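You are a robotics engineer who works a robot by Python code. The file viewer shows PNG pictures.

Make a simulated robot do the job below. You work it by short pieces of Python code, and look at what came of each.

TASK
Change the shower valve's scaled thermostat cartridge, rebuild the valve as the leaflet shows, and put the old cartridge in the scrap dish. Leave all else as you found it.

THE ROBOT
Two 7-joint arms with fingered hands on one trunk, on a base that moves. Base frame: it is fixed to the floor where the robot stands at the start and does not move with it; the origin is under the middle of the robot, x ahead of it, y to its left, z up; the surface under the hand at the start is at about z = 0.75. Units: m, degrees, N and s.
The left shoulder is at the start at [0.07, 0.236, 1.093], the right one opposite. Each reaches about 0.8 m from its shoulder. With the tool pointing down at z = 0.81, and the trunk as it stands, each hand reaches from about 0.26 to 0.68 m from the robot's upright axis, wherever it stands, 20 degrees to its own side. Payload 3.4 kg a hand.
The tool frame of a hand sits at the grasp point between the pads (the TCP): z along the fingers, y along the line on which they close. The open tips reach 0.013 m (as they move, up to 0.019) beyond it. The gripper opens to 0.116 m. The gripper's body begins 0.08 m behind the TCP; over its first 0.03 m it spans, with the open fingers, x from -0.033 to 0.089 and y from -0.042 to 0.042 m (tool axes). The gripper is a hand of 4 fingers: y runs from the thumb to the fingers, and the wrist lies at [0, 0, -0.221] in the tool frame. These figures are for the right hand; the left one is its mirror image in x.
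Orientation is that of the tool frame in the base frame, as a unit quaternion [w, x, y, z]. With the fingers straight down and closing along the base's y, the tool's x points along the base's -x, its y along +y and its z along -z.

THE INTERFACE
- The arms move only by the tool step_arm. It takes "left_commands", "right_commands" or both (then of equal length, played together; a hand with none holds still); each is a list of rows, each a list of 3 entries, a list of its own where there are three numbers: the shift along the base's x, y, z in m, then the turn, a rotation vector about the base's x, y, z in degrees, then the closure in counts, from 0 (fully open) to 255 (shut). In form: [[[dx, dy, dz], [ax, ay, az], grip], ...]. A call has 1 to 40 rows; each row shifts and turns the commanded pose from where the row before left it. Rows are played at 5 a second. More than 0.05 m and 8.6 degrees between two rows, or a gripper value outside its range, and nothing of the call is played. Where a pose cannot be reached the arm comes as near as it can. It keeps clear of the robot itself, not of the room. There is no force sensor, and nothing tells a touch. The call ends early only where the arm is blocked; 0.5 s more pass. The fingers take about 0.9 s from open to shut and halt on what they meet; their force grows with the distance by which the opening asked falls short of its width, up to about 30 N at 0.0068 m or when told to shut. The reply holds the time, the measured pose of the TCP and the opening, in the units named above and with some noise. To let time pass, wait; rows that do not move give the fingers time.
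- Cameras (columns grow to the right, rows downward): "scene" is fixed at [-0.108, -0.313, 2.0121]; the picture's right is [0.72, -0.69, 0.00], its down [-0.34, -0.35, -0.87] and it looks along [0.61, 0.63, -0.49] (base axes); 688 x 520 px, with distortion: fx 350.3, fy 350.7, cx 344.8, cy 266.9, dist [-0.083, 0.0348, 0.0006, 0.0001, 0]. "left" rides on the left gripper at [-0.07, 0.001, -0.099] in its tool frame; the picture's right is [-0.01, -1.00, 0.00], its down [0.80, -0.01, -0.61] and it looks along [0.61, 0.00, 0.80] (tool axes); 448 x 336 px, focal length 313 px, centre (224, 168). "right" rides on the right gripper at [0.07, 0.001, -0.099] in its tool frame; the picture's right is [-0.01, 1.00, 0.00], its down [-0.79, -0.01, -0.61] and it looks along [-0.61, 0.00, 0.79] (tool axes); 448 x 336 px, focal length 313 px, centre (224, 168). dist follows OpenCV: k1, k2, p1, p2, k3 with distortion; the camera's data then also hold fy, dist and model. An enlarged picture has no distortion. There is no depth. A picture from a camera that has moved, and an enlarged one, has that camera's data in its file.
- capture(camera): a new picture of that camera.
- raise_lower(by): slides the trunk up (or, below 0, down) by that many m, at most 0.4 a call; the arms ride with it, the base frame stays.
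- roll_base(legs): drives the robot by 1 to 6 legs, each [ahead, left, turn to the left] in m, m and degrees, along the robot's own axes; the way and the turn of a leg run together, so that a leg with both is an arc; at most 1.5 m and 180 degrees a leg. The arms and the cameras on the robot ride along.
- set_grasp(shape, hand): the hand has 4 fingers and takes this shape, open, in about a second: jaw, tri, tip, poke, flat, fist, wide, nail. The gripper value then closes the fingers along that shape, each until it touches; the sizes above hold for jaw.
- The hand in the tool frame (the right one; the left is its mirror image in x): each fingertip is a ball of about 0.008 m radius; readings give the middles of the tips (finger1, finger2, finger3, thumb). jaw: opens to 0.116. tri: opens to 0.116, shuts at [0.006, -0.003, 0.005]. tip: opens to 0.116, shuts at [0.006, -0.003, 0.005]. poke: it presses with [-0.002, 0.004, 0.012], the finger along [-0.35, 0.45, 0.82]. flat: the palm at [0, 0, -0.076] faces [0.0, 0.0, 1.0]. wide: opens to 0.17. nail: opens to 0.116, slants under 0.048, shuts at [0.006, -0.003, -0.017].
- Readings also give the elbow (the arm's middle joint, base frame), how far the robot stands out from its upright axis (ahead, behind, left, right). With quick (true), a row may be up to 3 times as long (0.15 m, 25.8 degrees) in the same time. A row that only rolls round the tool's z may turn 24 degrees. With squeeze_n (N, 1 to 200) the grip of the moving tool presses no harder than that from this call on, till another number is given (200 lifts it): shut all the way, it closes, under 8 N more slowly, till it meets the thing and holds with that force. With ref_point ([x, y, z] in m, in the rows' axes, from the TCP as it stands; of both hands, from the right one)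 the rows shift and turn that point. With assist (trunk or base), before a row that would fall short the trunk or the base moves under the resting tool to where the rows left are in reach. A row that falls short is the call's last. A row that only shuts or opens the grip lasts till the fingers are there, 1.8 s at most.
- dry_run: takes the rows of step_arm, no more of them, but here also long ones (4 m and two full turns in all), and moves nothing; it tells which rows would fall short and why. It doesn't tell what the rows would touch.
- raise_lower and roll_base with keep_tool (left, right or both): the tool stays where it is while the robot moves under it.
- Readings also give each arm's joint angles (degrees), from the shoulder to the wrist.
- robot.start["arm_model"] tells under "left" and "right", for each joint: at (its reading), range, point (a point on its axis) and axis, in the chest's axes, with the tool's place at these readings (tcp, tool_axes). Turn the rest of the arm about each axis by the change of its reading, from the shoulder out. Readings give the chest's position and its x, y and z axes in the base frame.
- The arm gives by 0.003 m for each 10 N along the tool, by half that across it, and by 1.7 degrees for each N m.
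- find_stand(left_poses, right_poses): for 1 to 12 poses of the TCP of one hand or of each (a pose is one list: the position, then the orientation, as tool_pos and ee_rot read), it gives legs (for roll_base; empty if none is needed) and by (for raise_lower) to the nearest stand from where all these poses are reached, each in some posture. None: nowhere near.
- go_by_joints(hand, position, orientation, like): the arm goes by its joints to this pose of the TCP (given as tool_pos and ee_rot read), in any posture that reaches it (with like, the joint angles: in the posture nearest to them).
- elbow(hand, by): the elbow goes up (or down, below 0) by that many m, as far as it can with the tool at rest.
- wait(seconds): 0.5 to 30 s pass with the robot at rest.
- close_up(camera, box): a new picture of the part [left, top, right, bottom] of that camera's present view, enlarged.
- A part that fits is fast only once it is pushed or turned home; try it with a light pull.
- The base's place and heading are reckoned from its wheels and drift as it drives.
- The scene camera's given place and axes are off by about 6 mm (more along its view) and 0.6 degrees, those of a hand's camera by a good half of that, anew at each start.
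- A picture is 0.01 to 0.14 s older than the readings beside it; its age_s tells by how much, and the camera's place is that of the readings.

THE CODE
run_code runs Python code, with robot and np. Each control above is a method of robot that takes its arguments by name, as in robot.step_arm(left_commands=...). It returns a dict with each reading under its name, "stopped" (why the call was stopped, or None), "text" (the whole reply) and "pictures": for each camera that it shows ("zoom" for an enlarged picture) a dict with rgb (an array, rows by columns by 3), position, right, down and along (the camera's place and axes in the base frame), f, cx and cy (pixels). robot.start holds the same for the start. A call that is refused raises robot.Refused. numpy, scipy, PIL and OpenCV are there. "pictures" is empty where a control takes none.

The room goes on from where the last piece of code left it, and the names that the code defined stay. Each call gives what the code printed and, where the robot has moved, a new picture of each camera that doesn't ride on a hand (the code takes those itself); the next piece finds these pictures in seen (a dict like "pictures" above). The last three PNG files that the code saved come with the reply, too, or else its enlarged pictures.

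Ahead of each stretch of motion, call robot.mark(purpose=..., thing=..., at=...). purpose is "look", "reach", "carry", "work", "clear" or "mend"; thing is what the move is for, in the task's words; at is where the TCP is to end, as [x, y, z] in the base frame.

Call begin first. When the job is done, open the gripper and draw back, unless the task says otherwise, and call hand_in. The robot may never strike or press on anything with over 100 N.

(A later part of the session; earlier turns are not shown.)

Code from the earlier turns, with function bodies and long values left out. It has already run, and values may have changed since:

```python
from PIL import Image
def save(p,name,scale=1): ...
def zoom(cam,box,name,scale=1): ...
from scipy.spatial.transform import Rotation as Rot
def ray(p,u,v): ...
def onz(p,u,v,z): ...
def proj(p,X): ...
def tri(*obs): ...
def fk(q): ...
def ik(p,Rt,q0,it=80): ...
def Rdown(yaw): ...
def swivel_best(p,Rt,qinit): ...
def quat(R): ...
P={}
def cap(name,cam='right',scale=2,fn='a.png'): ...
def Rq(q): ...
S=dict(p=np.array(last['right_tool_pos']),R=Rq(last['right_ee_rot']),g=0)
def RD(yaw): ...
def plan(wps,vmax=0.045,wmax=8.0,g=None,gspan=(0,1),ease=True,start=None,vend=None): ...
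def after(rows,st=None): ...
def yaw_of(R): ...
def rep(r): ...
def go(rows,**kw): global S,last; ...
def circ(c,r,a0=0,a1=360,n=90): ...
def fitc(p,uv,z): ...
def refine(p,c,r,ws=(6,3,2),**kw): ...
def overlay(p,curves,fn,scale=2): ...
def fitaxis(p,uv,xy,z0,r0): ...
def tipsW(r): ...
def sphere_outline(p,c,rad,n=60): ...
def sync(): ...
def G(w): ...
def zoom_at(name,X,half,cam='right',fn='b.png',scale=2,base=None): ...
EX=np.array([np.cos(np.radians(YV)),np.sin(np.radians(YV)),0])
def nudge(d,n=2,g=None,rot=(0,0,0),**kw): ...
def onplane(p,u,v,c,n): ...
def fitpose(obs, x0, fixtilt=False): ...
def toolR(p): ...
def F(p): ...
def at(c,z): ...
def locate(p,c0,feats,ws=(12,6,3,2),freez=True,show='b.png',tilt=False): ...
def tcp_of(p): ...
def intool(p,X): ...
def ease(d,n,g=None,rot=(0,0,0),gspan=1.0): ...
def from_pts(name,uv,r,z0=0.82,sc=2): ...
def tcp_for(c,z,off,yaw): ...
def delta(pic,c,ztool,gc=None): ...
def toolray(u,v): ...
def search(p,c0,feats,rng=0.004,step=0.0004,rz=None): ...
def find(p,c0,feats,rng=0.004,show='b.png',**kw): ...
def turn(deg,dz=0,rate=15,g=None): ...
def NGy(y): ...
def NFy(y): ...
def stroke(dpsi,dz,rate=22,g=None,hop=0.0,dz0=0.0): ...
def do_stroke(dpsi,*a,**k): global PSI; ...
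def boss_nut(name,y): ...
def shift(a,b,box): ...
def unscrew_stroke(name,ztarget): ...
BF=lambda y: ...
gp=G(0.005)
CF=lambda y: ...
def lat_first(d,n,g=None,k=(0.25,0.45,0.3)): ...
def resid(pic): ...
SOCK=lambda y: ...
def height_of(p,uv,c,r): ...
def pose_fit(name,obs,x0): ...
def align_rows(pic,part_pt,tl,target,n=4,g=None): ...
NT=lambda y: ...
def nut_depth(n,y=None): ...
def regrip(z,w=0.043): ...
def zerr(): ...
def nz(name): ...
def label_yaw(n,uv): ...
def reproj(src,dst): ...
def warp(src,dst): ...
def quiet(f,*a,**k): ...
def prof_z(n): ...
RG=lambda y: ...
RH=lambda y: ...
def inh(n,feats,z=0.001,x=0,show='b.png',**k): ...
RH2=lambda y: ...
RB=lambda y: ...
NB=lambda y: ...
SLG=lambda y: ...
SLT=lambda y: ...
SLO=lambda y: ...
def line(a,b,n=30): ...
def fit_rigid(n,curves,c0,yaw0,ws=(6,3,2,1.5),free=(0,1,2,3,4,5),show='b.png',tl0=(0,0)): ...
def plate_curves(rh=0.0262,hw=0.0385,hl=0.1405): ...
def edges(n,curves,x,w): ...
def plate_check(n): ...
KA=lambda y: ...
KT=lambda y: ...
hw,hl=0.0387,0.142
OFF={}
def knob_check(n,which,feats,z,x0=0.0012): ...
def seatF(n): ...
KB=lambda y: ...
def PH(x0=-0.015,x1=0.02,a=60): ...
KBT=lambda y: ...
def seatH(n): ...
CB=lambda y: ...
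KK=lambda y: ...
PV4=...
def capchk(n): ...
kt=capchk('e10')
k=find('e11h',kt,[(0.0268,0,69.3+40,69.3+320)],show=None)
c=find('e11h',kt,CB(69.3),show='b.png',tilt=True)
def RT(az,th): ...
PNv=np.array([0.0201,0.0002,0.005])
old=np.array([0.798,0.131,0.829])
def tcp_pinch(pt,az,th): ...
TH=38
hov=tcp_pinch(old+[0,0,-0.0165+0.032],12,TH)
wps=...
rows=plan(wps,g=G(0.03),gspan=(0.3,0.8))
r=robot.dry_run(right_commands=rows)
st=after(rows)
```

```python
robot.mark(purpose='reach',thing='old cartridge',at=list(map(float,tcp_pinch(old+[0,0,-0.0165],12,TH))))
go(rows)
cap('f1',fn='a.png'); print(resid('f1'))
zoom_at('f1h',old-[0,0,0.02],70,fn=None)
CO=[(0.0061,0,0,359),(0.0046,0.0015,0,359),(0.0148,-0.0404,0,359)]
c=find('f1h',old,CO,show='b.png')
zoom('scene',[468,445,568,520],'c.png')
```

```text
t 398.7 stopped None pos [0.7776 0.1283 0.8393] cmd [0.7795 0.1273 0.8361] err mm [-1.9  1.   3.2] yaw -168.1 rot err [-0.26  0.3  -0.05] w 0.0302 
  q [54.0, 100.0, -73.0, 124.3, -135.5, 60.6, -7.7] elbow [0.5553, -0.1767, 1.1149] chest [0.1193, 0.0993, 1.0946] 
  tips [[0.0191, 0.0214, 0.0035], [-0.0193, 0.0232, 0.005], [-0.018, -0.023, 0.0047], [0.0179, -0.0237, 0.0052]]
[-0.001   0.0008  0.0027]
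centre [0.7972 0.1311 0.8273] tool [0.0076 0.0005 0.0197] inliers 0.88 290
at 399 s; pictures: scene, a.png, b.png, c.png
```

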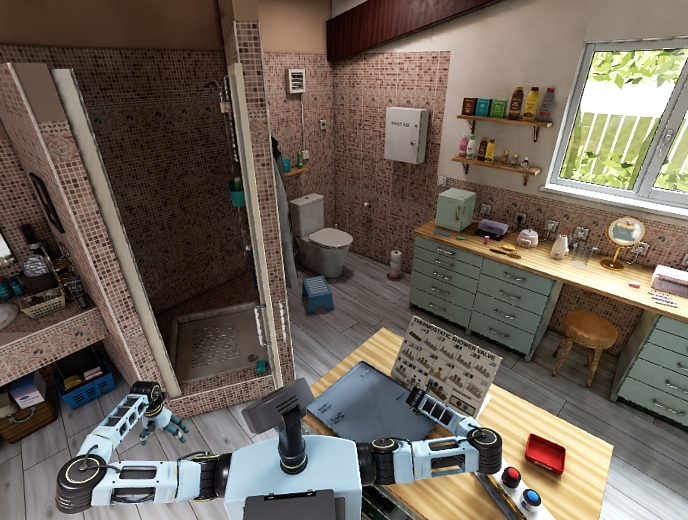

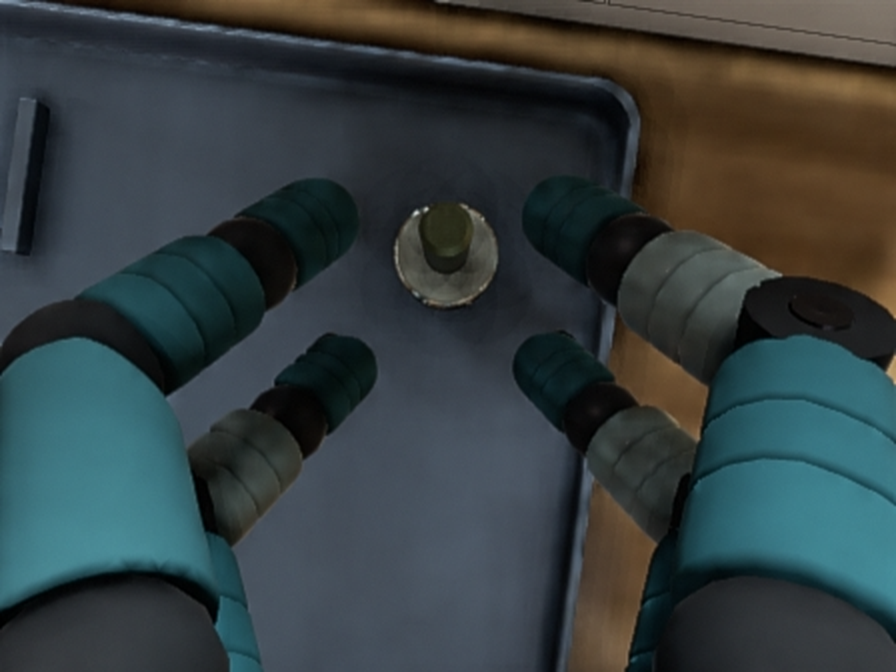

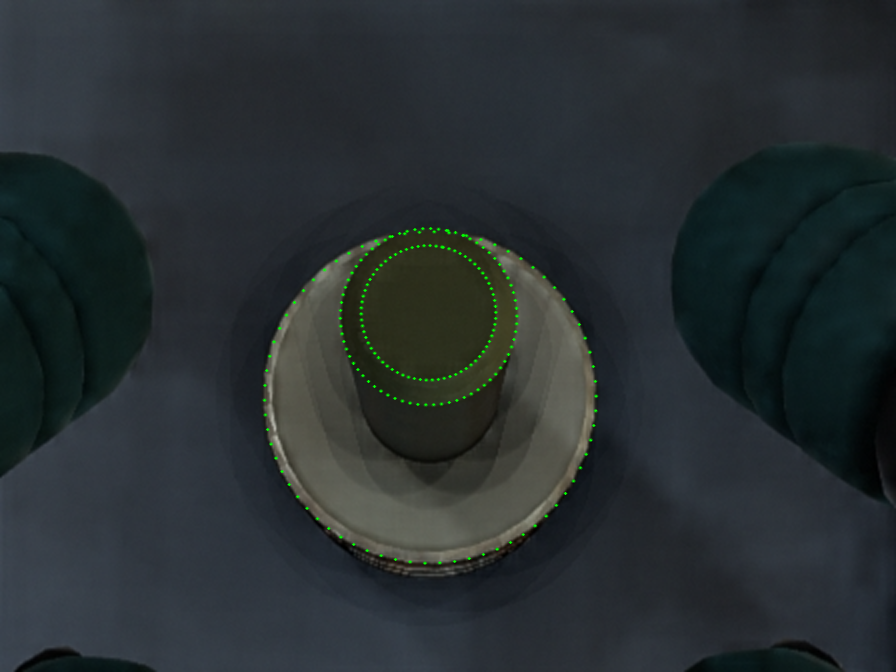

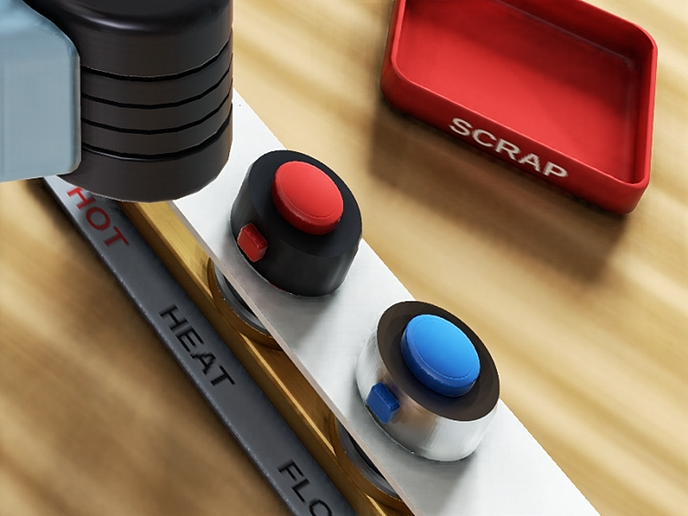

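```python
def pinch_delta(n,c): return (c-[0,0,0.0165])-(tcp_of(n)+toolR(F(n))@PNv)
d=pinch_delta('f1h',c); print(d)
go(lat_first(d+np.array([-0.0005,0.0003,0.0013]),6,g=G(0.022)))
cap('f2',fn='a.png'); print(resid('f2'))
zoom_at('f2h',old-[0,0,0.012],70,fn=None)
c=find('f2h',c,[(0.0061,0,0,359),(0.0046,0.0015,0,359),(0.0148,-0.0404,12+130,12+230)],show='b.png')
print(pinch_delta('f2h',c))
p=F('f2h'); print(2*proj(p,c-[0,0,0.0165]), 2*proj(p,tcp_of('f2h')+toolR(p)@PNv))
```

```text
[-0.0007 -0.0006 -0.0358]
t 400.3 stopped None pos [0.7767 0.1271 0.8051] cmd [0.7782 0.127  0.8016] err mm [-1.5  0.1  3.5] yaw -168.1 rot err [-0.26  0.3  -0.05] w 0.0222 
  q [51.0, 97.4, -76.1, 122.1, -141.5, 57.7, -3.1] elbow [0.5604, -0.1689, 1.1067] chest [0.1194, 0.0994, 1.0946] 
  tips [[0.0196, 0.0196, 0.0045], [-0.019, 0.0181, 0.0051], [-0.0193, -0.0189, 0.0054], [0.0178, -0.0189, 0.0036]]
[-0.0009 -0.0004  0.0033]
centre [0.7966 0.1301 0.8281] tool [ 0.0296  0.     -0.0069] inliers 0.91 203 
[ 0.0002  0.0003 -0.0013]
[435.5852 405.5967] [439.1738 404.6425]
at 400 s; pictures: scene, a.png, b.png
```

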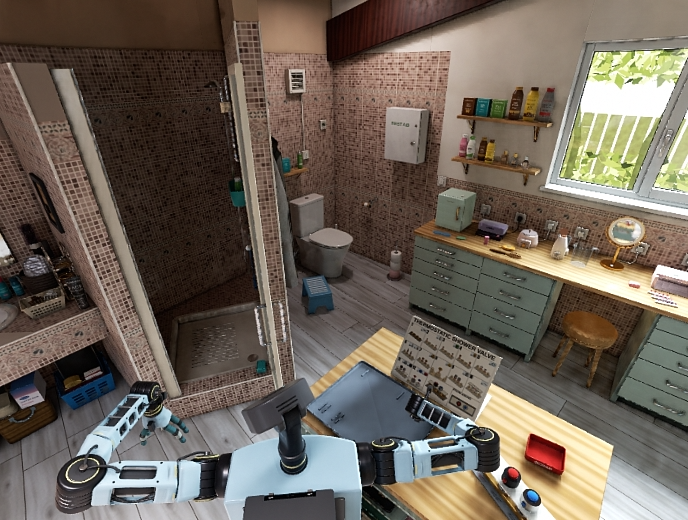

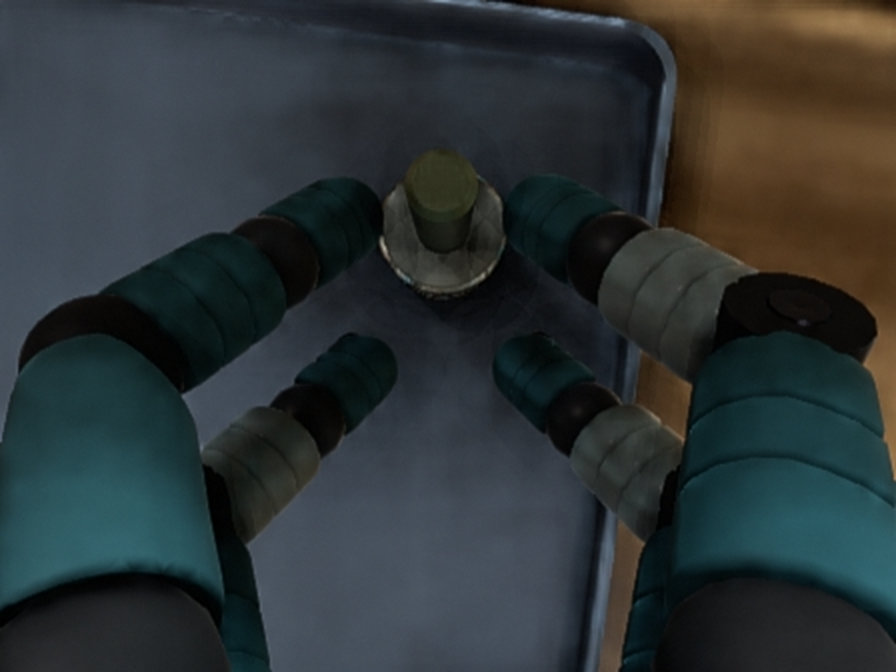

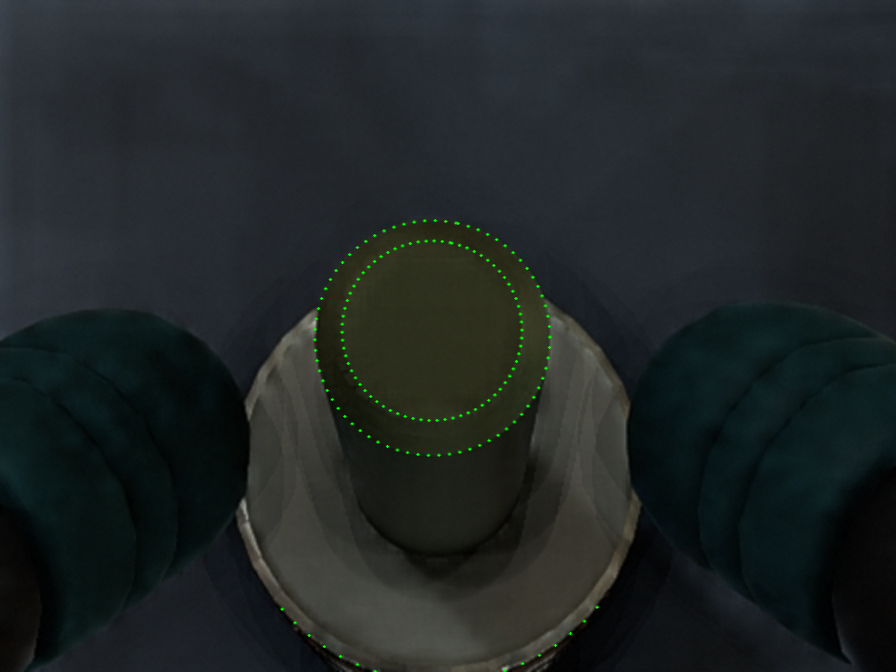

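```python
u=np.array([np.cos(np.radians(12)),np.sin(np.radians(12)),0])
d=0.0014*u+np.array([0,0.0002,-0.0008])
go(ease(d,2,g=G(0.019))+[[[0,0,0],[0,0,0],gp]],squeeze_n=15)
zoom_at('f3h',old-[0,0,0.012],70,fn=None)
c=find('f3h',c,[(0.0061,0,0,359),(0.0046,0.0015,0,359),(0.0148,-0.0404,12+130,12+230)],show='b.png',tilt=True)
p=F('f3h'); print(2*proj(p,c-[0,0,0.0165]))
```

```text
t 401.8 stopped None pos [0.7773 0.1267 0.8035] cmd [0.7796 0.1274 0.8008] err mm [-2.3 -0.7  2.7] yaw -168.1 rot err [-0.26  0.3  -0.05] w 0.0092 
  q [50.9, 97.3, -76.1, 121.7, -141.4, 57.5, -3.2] elbow [0.5612, -0.1672, 1.1037] chest [0.1196, 0.0993, 1.0946] 
  tips [[0.0192, 0.0107, 0.0035], [-0.0181, 0.0057, 0.0017], [-0.0188, -0.0049, 0.0015], [0.0181, -0.0118, 0.0041]]
centre [0.7964 0.1292 0.8289] tool [ 0.0295 -0.0002 -0.0094] inliers 0.95 214 ('tilt', array([0.4, 0.1]))
[450.5645 411.8568]
at 402 s; pictures: scene, b.png
```

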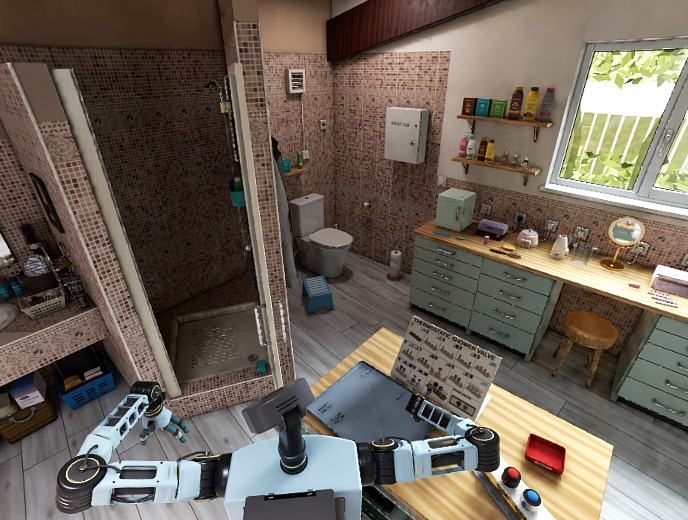

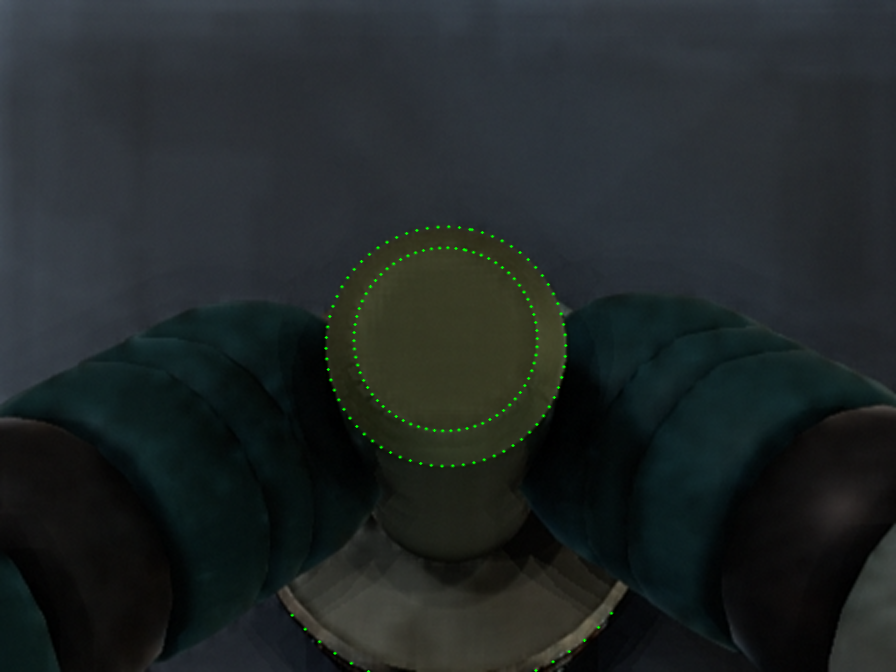

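```python
robot.mark(purpose='carry',thing='old cartridge',at=list(map(float,tcp_pinch([0.955,-0.297,0.809],-26,TH))))
w2=[(S['p']+[0,-0.003,0.035],S['R']),(tcp_pinch([0.812,0.02,0.872],4,TH),RT(4,TH)),(tcp_pinch([0.89,-0.15,0.878],-14,TH),RT(-14,TH)),(tcp_pinch([0.955,-0.297,0.855],-26,TH),RT(-26,TH))]
rows=plan(w2,vmax=0.042); print(len(rows)); go(rows)
cap('f4',fn='a.png'); print(resid('f4'))
pp=tcp_of('f4')+toolR(F('f4'))@PNv
zoom_at('f4h',pp,70,fn=None)
c=find('f4h',pp+[0,0,0.018],[(0.0061,0,0,359),(0.0046,0.0015,0,359),(0.0148,-0.0404,-26+130,-26+230)],show='b.png',tilt=True)
zoom('scene',[490,420,590,500],'c.png')
```

```text
14
t 405.5 stopped None pos [ 0.9364 -0.2897  0.8497] cmd [ 0.9381 -0.2885  0.8466] err mm [-1.7 -1.2  3.1] yaw 154.1 rot err [-0.21  0.21  0.12] w 0.0091 
  q [57.6, 108.2, -90.4, 61.3, -91.7, 36.2, -47.4] elbow [0.5267, -0.2009, 1.1233] chest [0.121, 0.0973, 1.0947] 
  tips [[0.0193, 0.0105, 0.004], [-0.0181, 0.0057, 0.0017], [-0.0188, -0.0049, 0.0015], [0.0181, -0.0118, 0.0041]]
[-0.0006 -0.0016  0.0021]
centre [ 0.9559 -0.2984  0.8729] tool [ 0.0305 -0.0003 -0.0083] inliers 0.91 207 ('tilt', array([-0.4, -0.1]))
at 406 s; pictures: scene, a.png, b.png, c.png
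```

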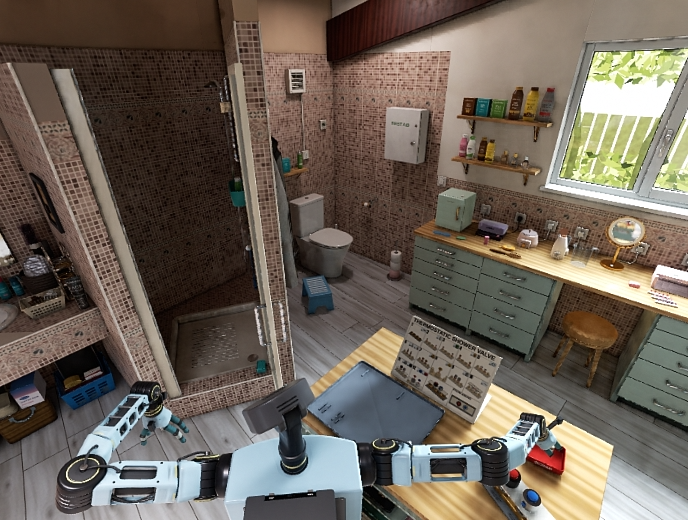

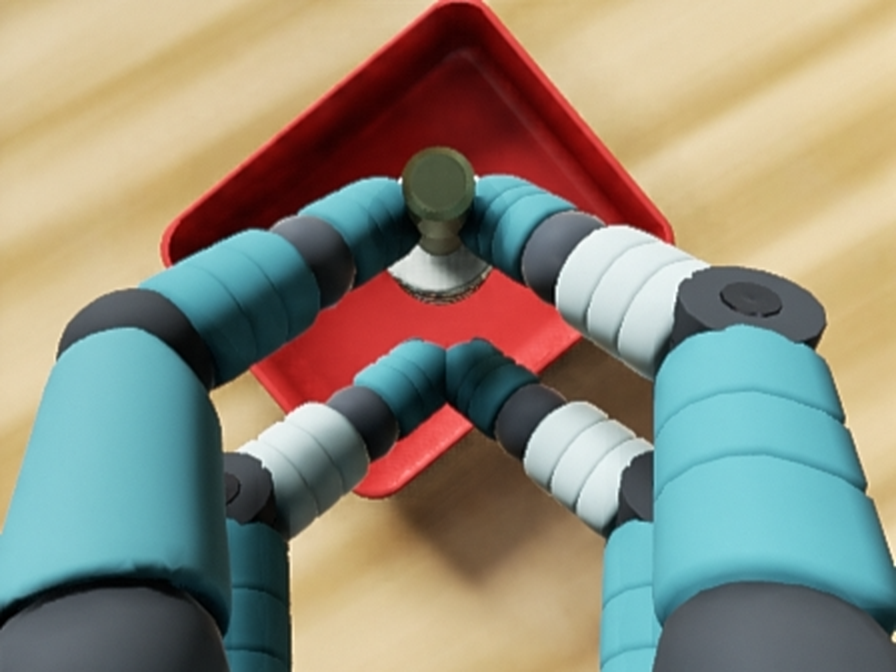

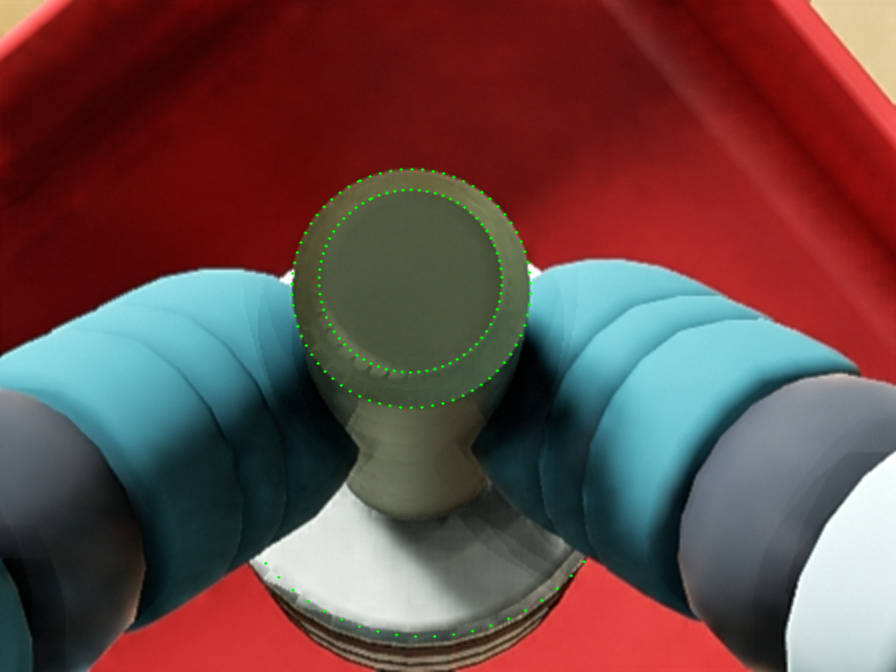

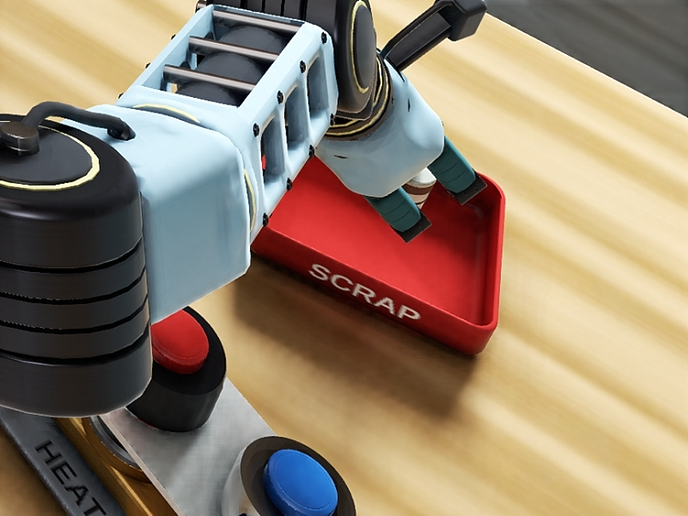

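```python
p=F('f4'); print([np.round(onz(p,u/2,v/2,0.778),3) for u,v in [(460,0),(163,255),(378,497),(680,245)]])
go(lat_first(np.array([0.003,0.001,-0.0465]),6))
cap('f5',fn='a.png'); print(resid('f5'))
pp=tcp_of('f5')+toolR(F('f5'))@PNv
zoom_at('f5h',pp,70,fn=None)
c=find('f5h',pp+[0,0,0.018],[(0.0061,0,0,359),(0.0046,0.0015,0,359),(0.0148,-0.0404,-26+130,-26+230)],show='b.png',tilt=True)
p=F('f5')
```

```text
[array([ 1.027, -0.339,  0.778]), array([ 0.996, -0.22 ,  0.778]), array([ 0.898, -0.247,  0.778]), array([ 0.927, -0.367,  0.778])]
t 407.1 stopped None pos [ 0.9413 -0.2885  0.8026] cmd [ 0.9411 -0.2875  0.8001] err mm [ 0.2 -1.   2.5] yaw 154.1 rot err [-0.24  0.11  0.13] w 0.0091 
  q [56.1, 102.0, -97.9, 55.5, -86.9, 28.9, -46.6] elbow [0.5442, -0.1853, 1.11] chest [0.121, 0.0975, 1.0948] 
  tips [[0.0193, 0.0105, 0.004], [-0.0181, 0.0057, 0.0017], [-0.0188, -0.0049, 0.0015], [0.0181, -0.0118, 0.0041]]
[ 0.0006 -0.0021  0.0018]
centre [ 0.9594 -0.2986  0.8263] tool [ 0.0305 -0.0004 -0.0082] inliers 0.92 204 ('tilt', array([-0.1,  0.2]))
at 407 s; pictures: scene, a.png, b.png
```

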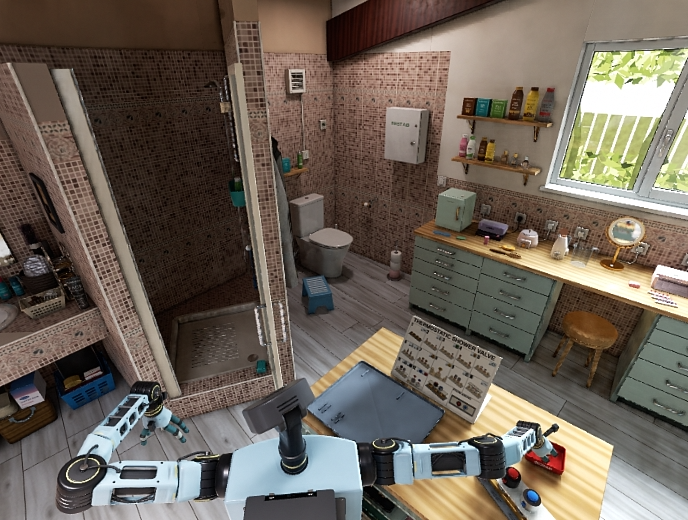

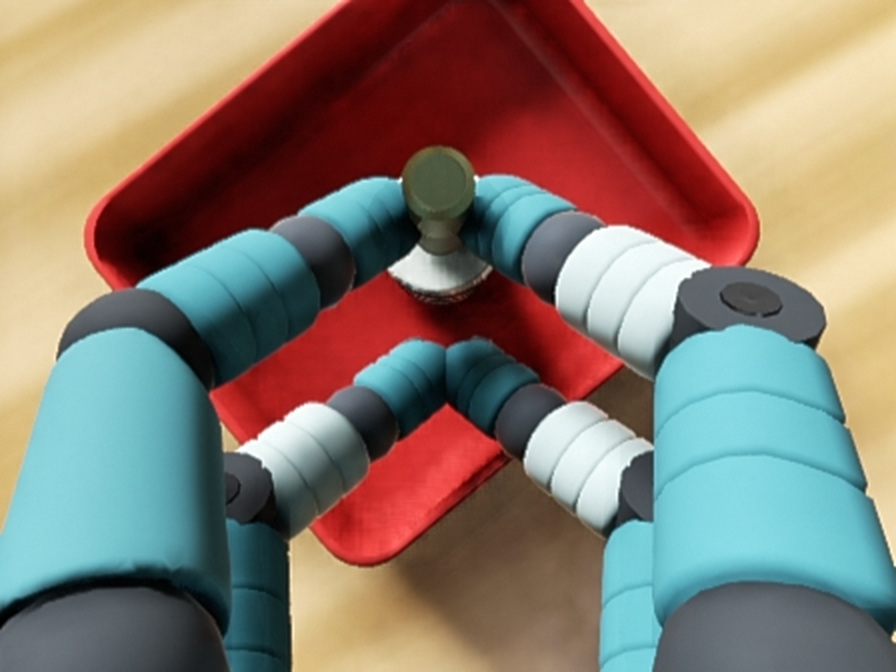

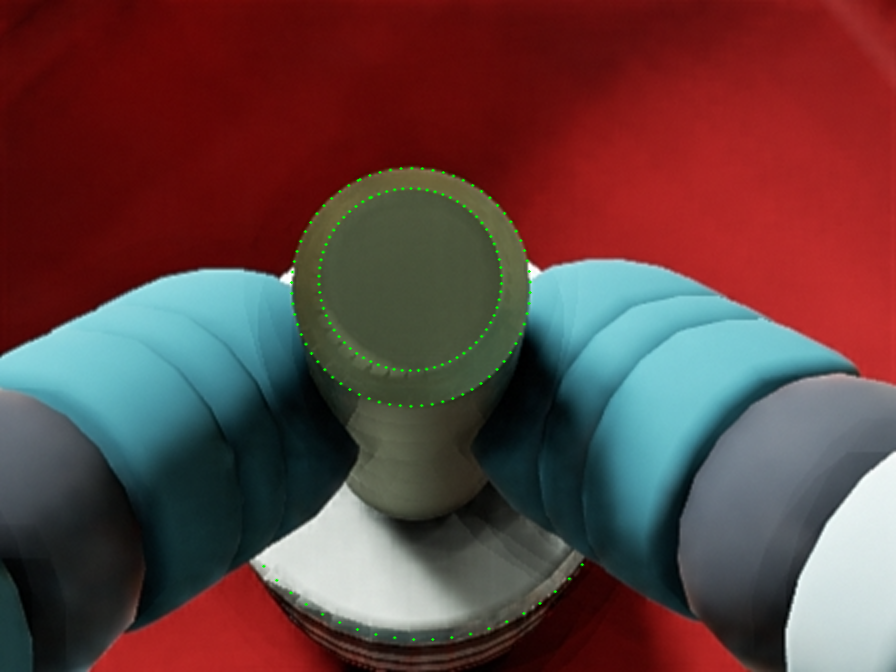

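```python
go(ease([0,0,-0.002],2))
zoom_at('f6h',pp,70,fn=None)
c6=find('f6h',c-[0,0,0.001],[(0.0061,0,0,359),(0.0046,0.0015,0,359),(0.0148,-0.0404,-26+130,-26+230)],show=None,tilt=True); print(resid('f6h'))
robot.mark(purpose='clear',thing='old cartridge',at=[0.90,-0.27,0.90])
go([[[0,0,0],[0,0,0],G(0.012)],[[0,0,0],[0,0,0],G(0.022)],[[0,0,0],[0,0,0],G(0.036)]])
cap('f7',fn='a.png')
zoom_at('f7h',pp,70,fn=None)
c7=find('f7h',c6,[(0.0061,0,0,359),(0.0046,0.0015,0,359),(0.0148,-0.0404,-26+60,-26+300)],show='b.png',tilt=True)
```

```text
t 407.7 stopped None pos [ 0.9409 -0.2888  0.8024] cmd [ 0.9411 -0.2875  0.7981] err mm [-0.2 -1.3  4.3] yaw 154.1 rot err [-0.27 -0.04  0.11] w 0.0092 
  q [56.1, 101.9, -98.1, 55.4, -86.8, 28.7, -46.6] elbow [0.5461, -0.1858, 1.1063] chest [0.1206, 0.0977, 1.0948] 
  tips [[0.0193, 0.0105, 0.004], [-0.0181, 0.0057, 0.0017], [-0.0188, -0.0049, 0.0015], [0.0181, -0.0118, 0.0041]]
centre [ 0.9588 -0.2987  0.8263] tool [ 0.0304 -0.0004 -0.0083] inliers 0.84 199 ('tilt', array([-0.1, -0.1]))
[ 0.0002 -0.0023  0.0036]
t 410.2 stopped None pos [ 0.9399 -0.2882  0.8004] cmd [ 0.9411 -0.2875  0.7981] err mm [-1.2 -0.7  2.3] yaw 154.2 rot err [-0.13  0.08  0.17] w 0.0354 
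  q [55.8, 102.0, -98.0, 55.8, -87.3, 28.6, -45.9] elbow [0.5472, -0.1886, 1.1038] chest [0.1208, 0.0975, 1.0947] 
  tips [[0.0187, 0.0258, 0.0043], [-0.0187, 0.0262, 0.0051], [-0.0182, -0.0261, 0.0037], [0.0178, -0.0261, 0.0047]]
centre [ 0.9579 -0.297   0.8278] tool [ 0.0321 -0.     -0.0093] inliers 0.88 240 ('tilt', array([ 0.1, -0.1]))
at 410 s; pictures: scene, a.png, b.png
```

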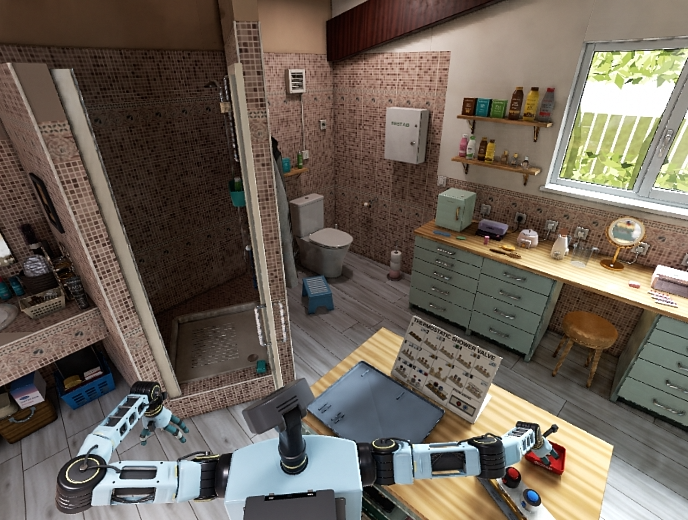

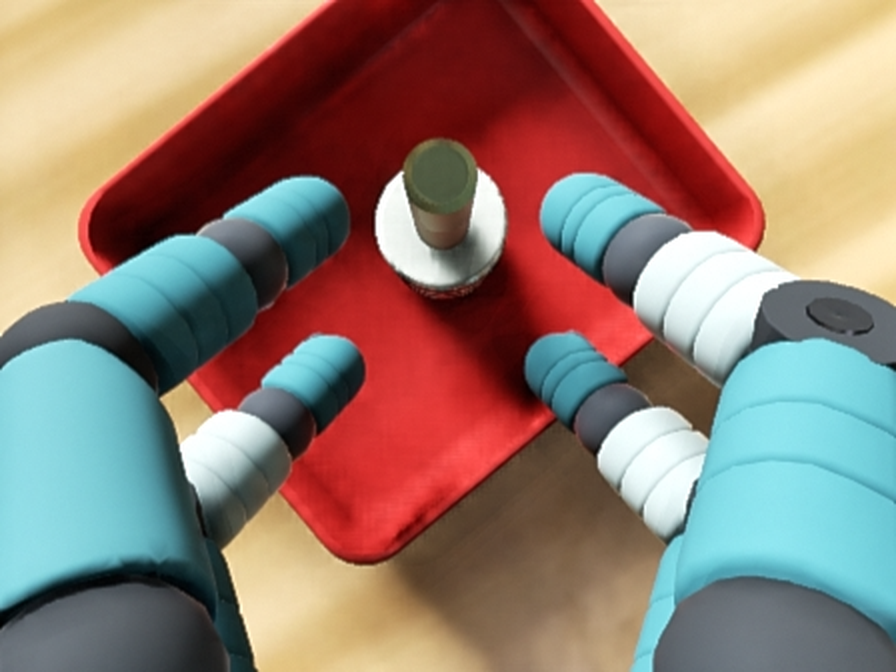

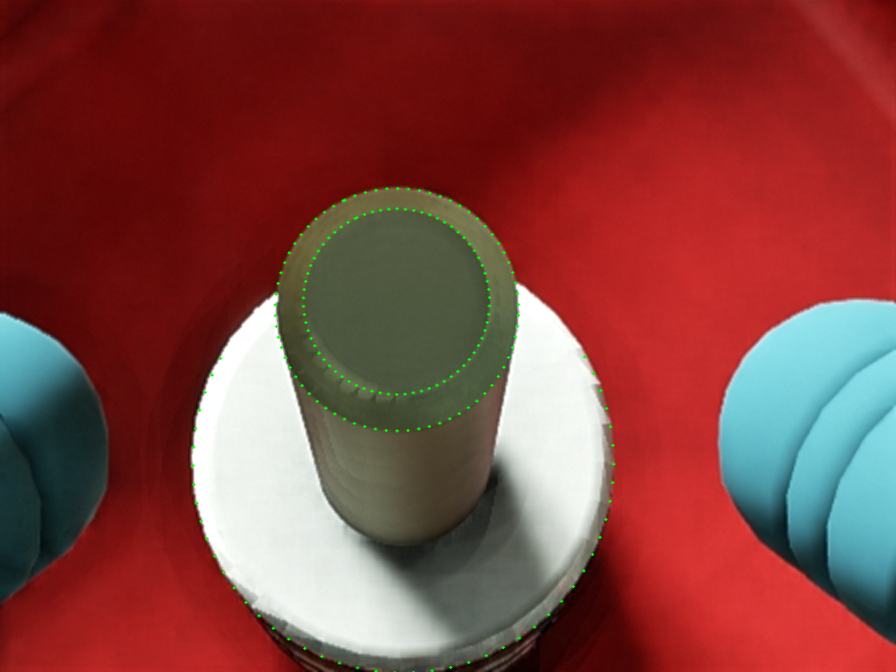

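```python
u=np.array([np.cos(np.radians(-26)),np.sin(np.radians(-26)),0])
end=np.array([0.60,0.03,0.97])
robot.mark(purpose='clear',thing='old cartridge',at=list(map(float,end)))
rows=plan([(S['p']-0.02*u+[0,0,0.06],S['R']),(np.array([0.83,-0.19,0.945]),RT(-22,28)),(end,RT(-15,5))],g=0,gspan=(0.25,0.75))
print(len(rows),robot.dry_run(right_commands=rows)['text'][:80])
go(rows)
P['fin']=zoom('scene',[468,445,568,520],'c.png')
print({k:P['v0'][k] for k in ['f','cx','cy']},{k:P['fin'][k] for k in ['f','cx','cy']})
Image.fromarray(np.hstack([P['v0']['rgb'],P['fin']['rgb']]).astype(np.uint8)).save('a.png')
zoom('scene',[290,300,630,520],'b.png',2)
zoom('scene',[515,425,575,480],'c.png')
```

```text
15 every row is in reach
right fingertips at the last pose, as now bent (base frame
t 414.4 stopped None pos [0.5993 0.0308 0.9712] cmd [0.6  0.03 0.97] err mm [-0.7  0.8  1.2] yaw 165.3 rot err [-0.04  0.04  0.28] w 0.1162 
  q [60.9, 130.1, -47.5, 139.8, -68.6, 87.4, -7.5] elbow [0.44, -0.2341, 1.1912] chest [0.1191, 0.0982, 1.0951] 
  tips [[0.0185, 0.0659, 0.0048], [-0.0192, 0.0657, 0.005], [-0.0187, -0.0658, 0.0051], [0.019, -0.0661, 0.0048]]
{'f': 2192.9, 'cx': -785.8, 'cy': -1144.1} {'f': 2192.9, 'cx': -785.8, 'cy': -1144.1}
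at 414 s; pictures: scene, a.png, b.png, c.png
```

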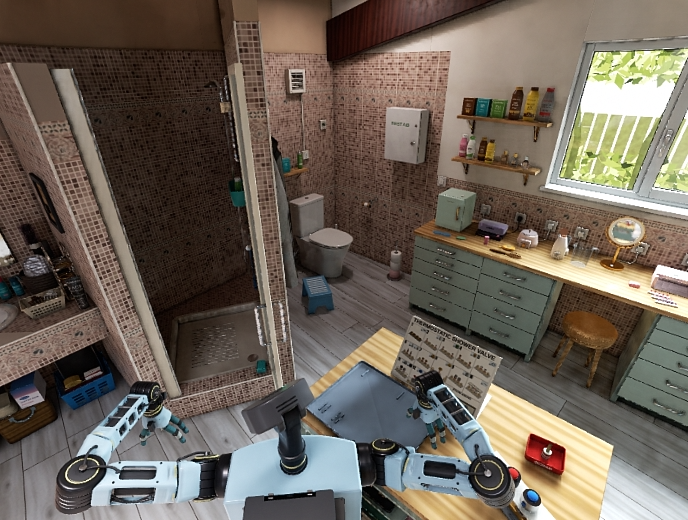

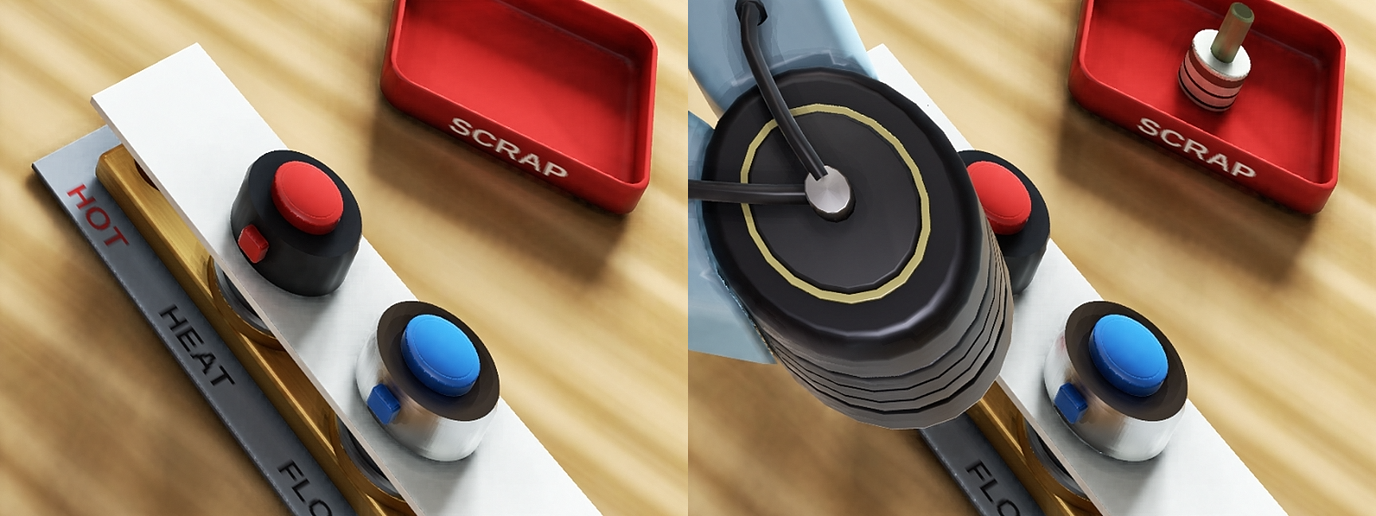

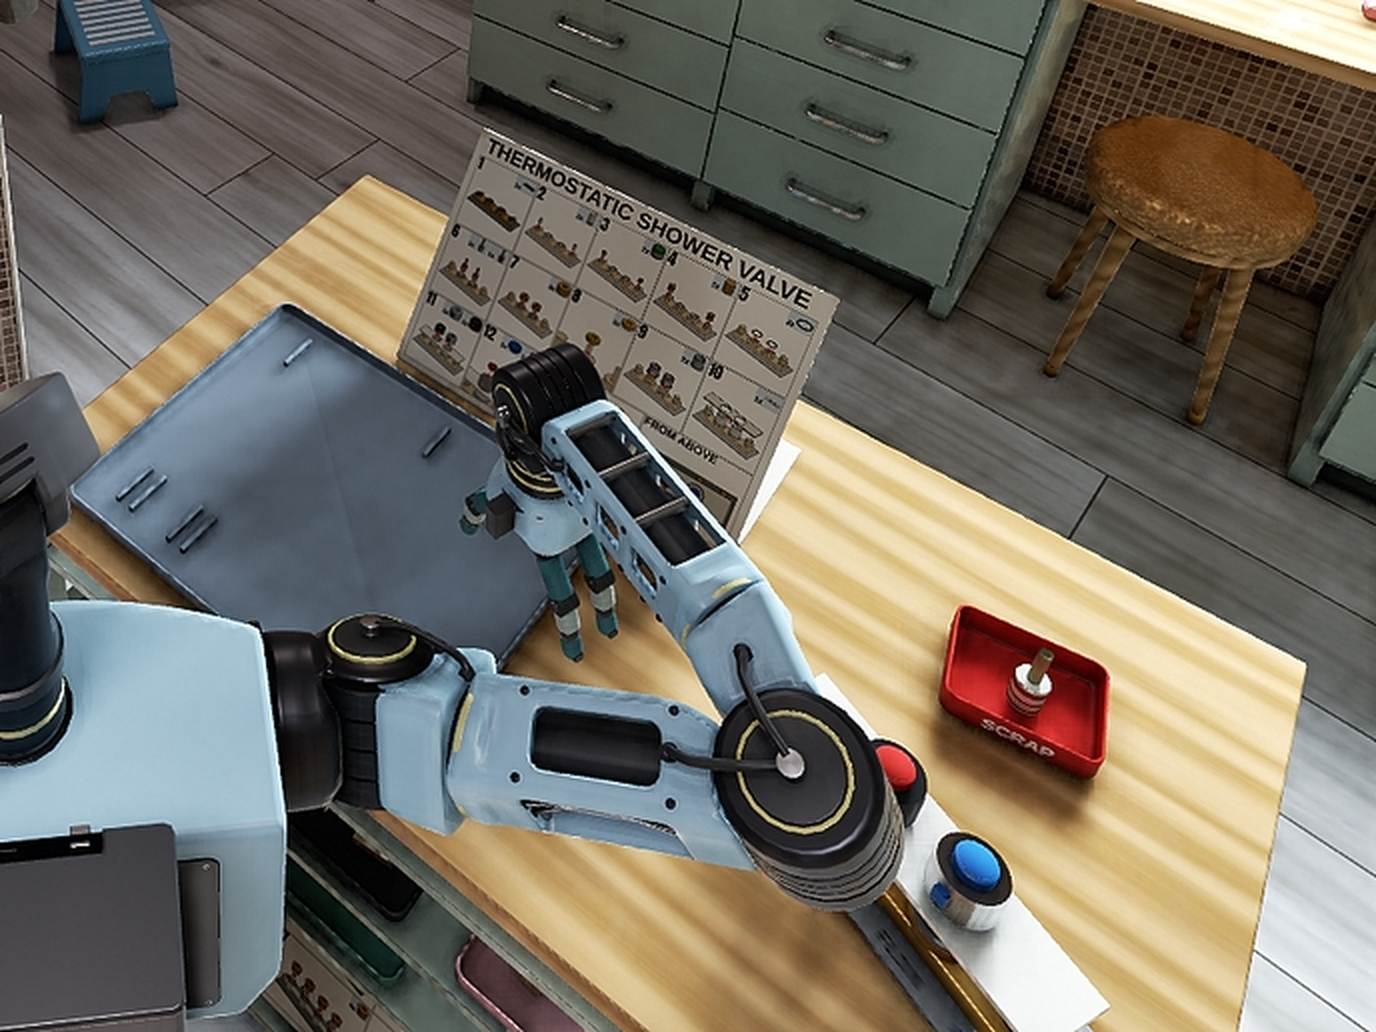

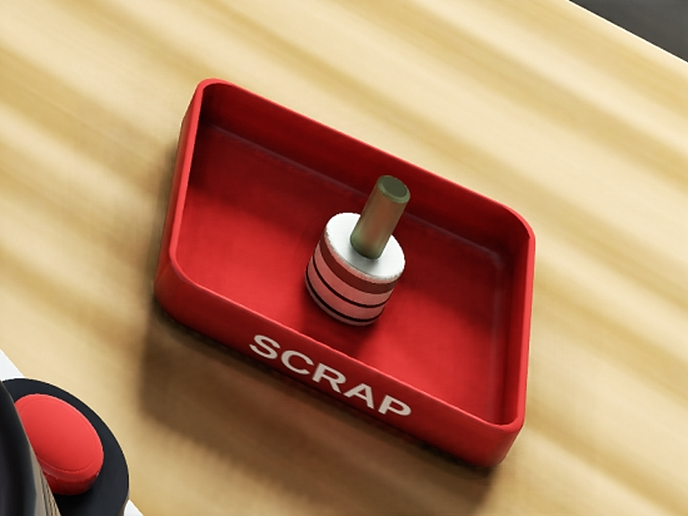

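Request:
hand_in()

```text
Handed in.
```

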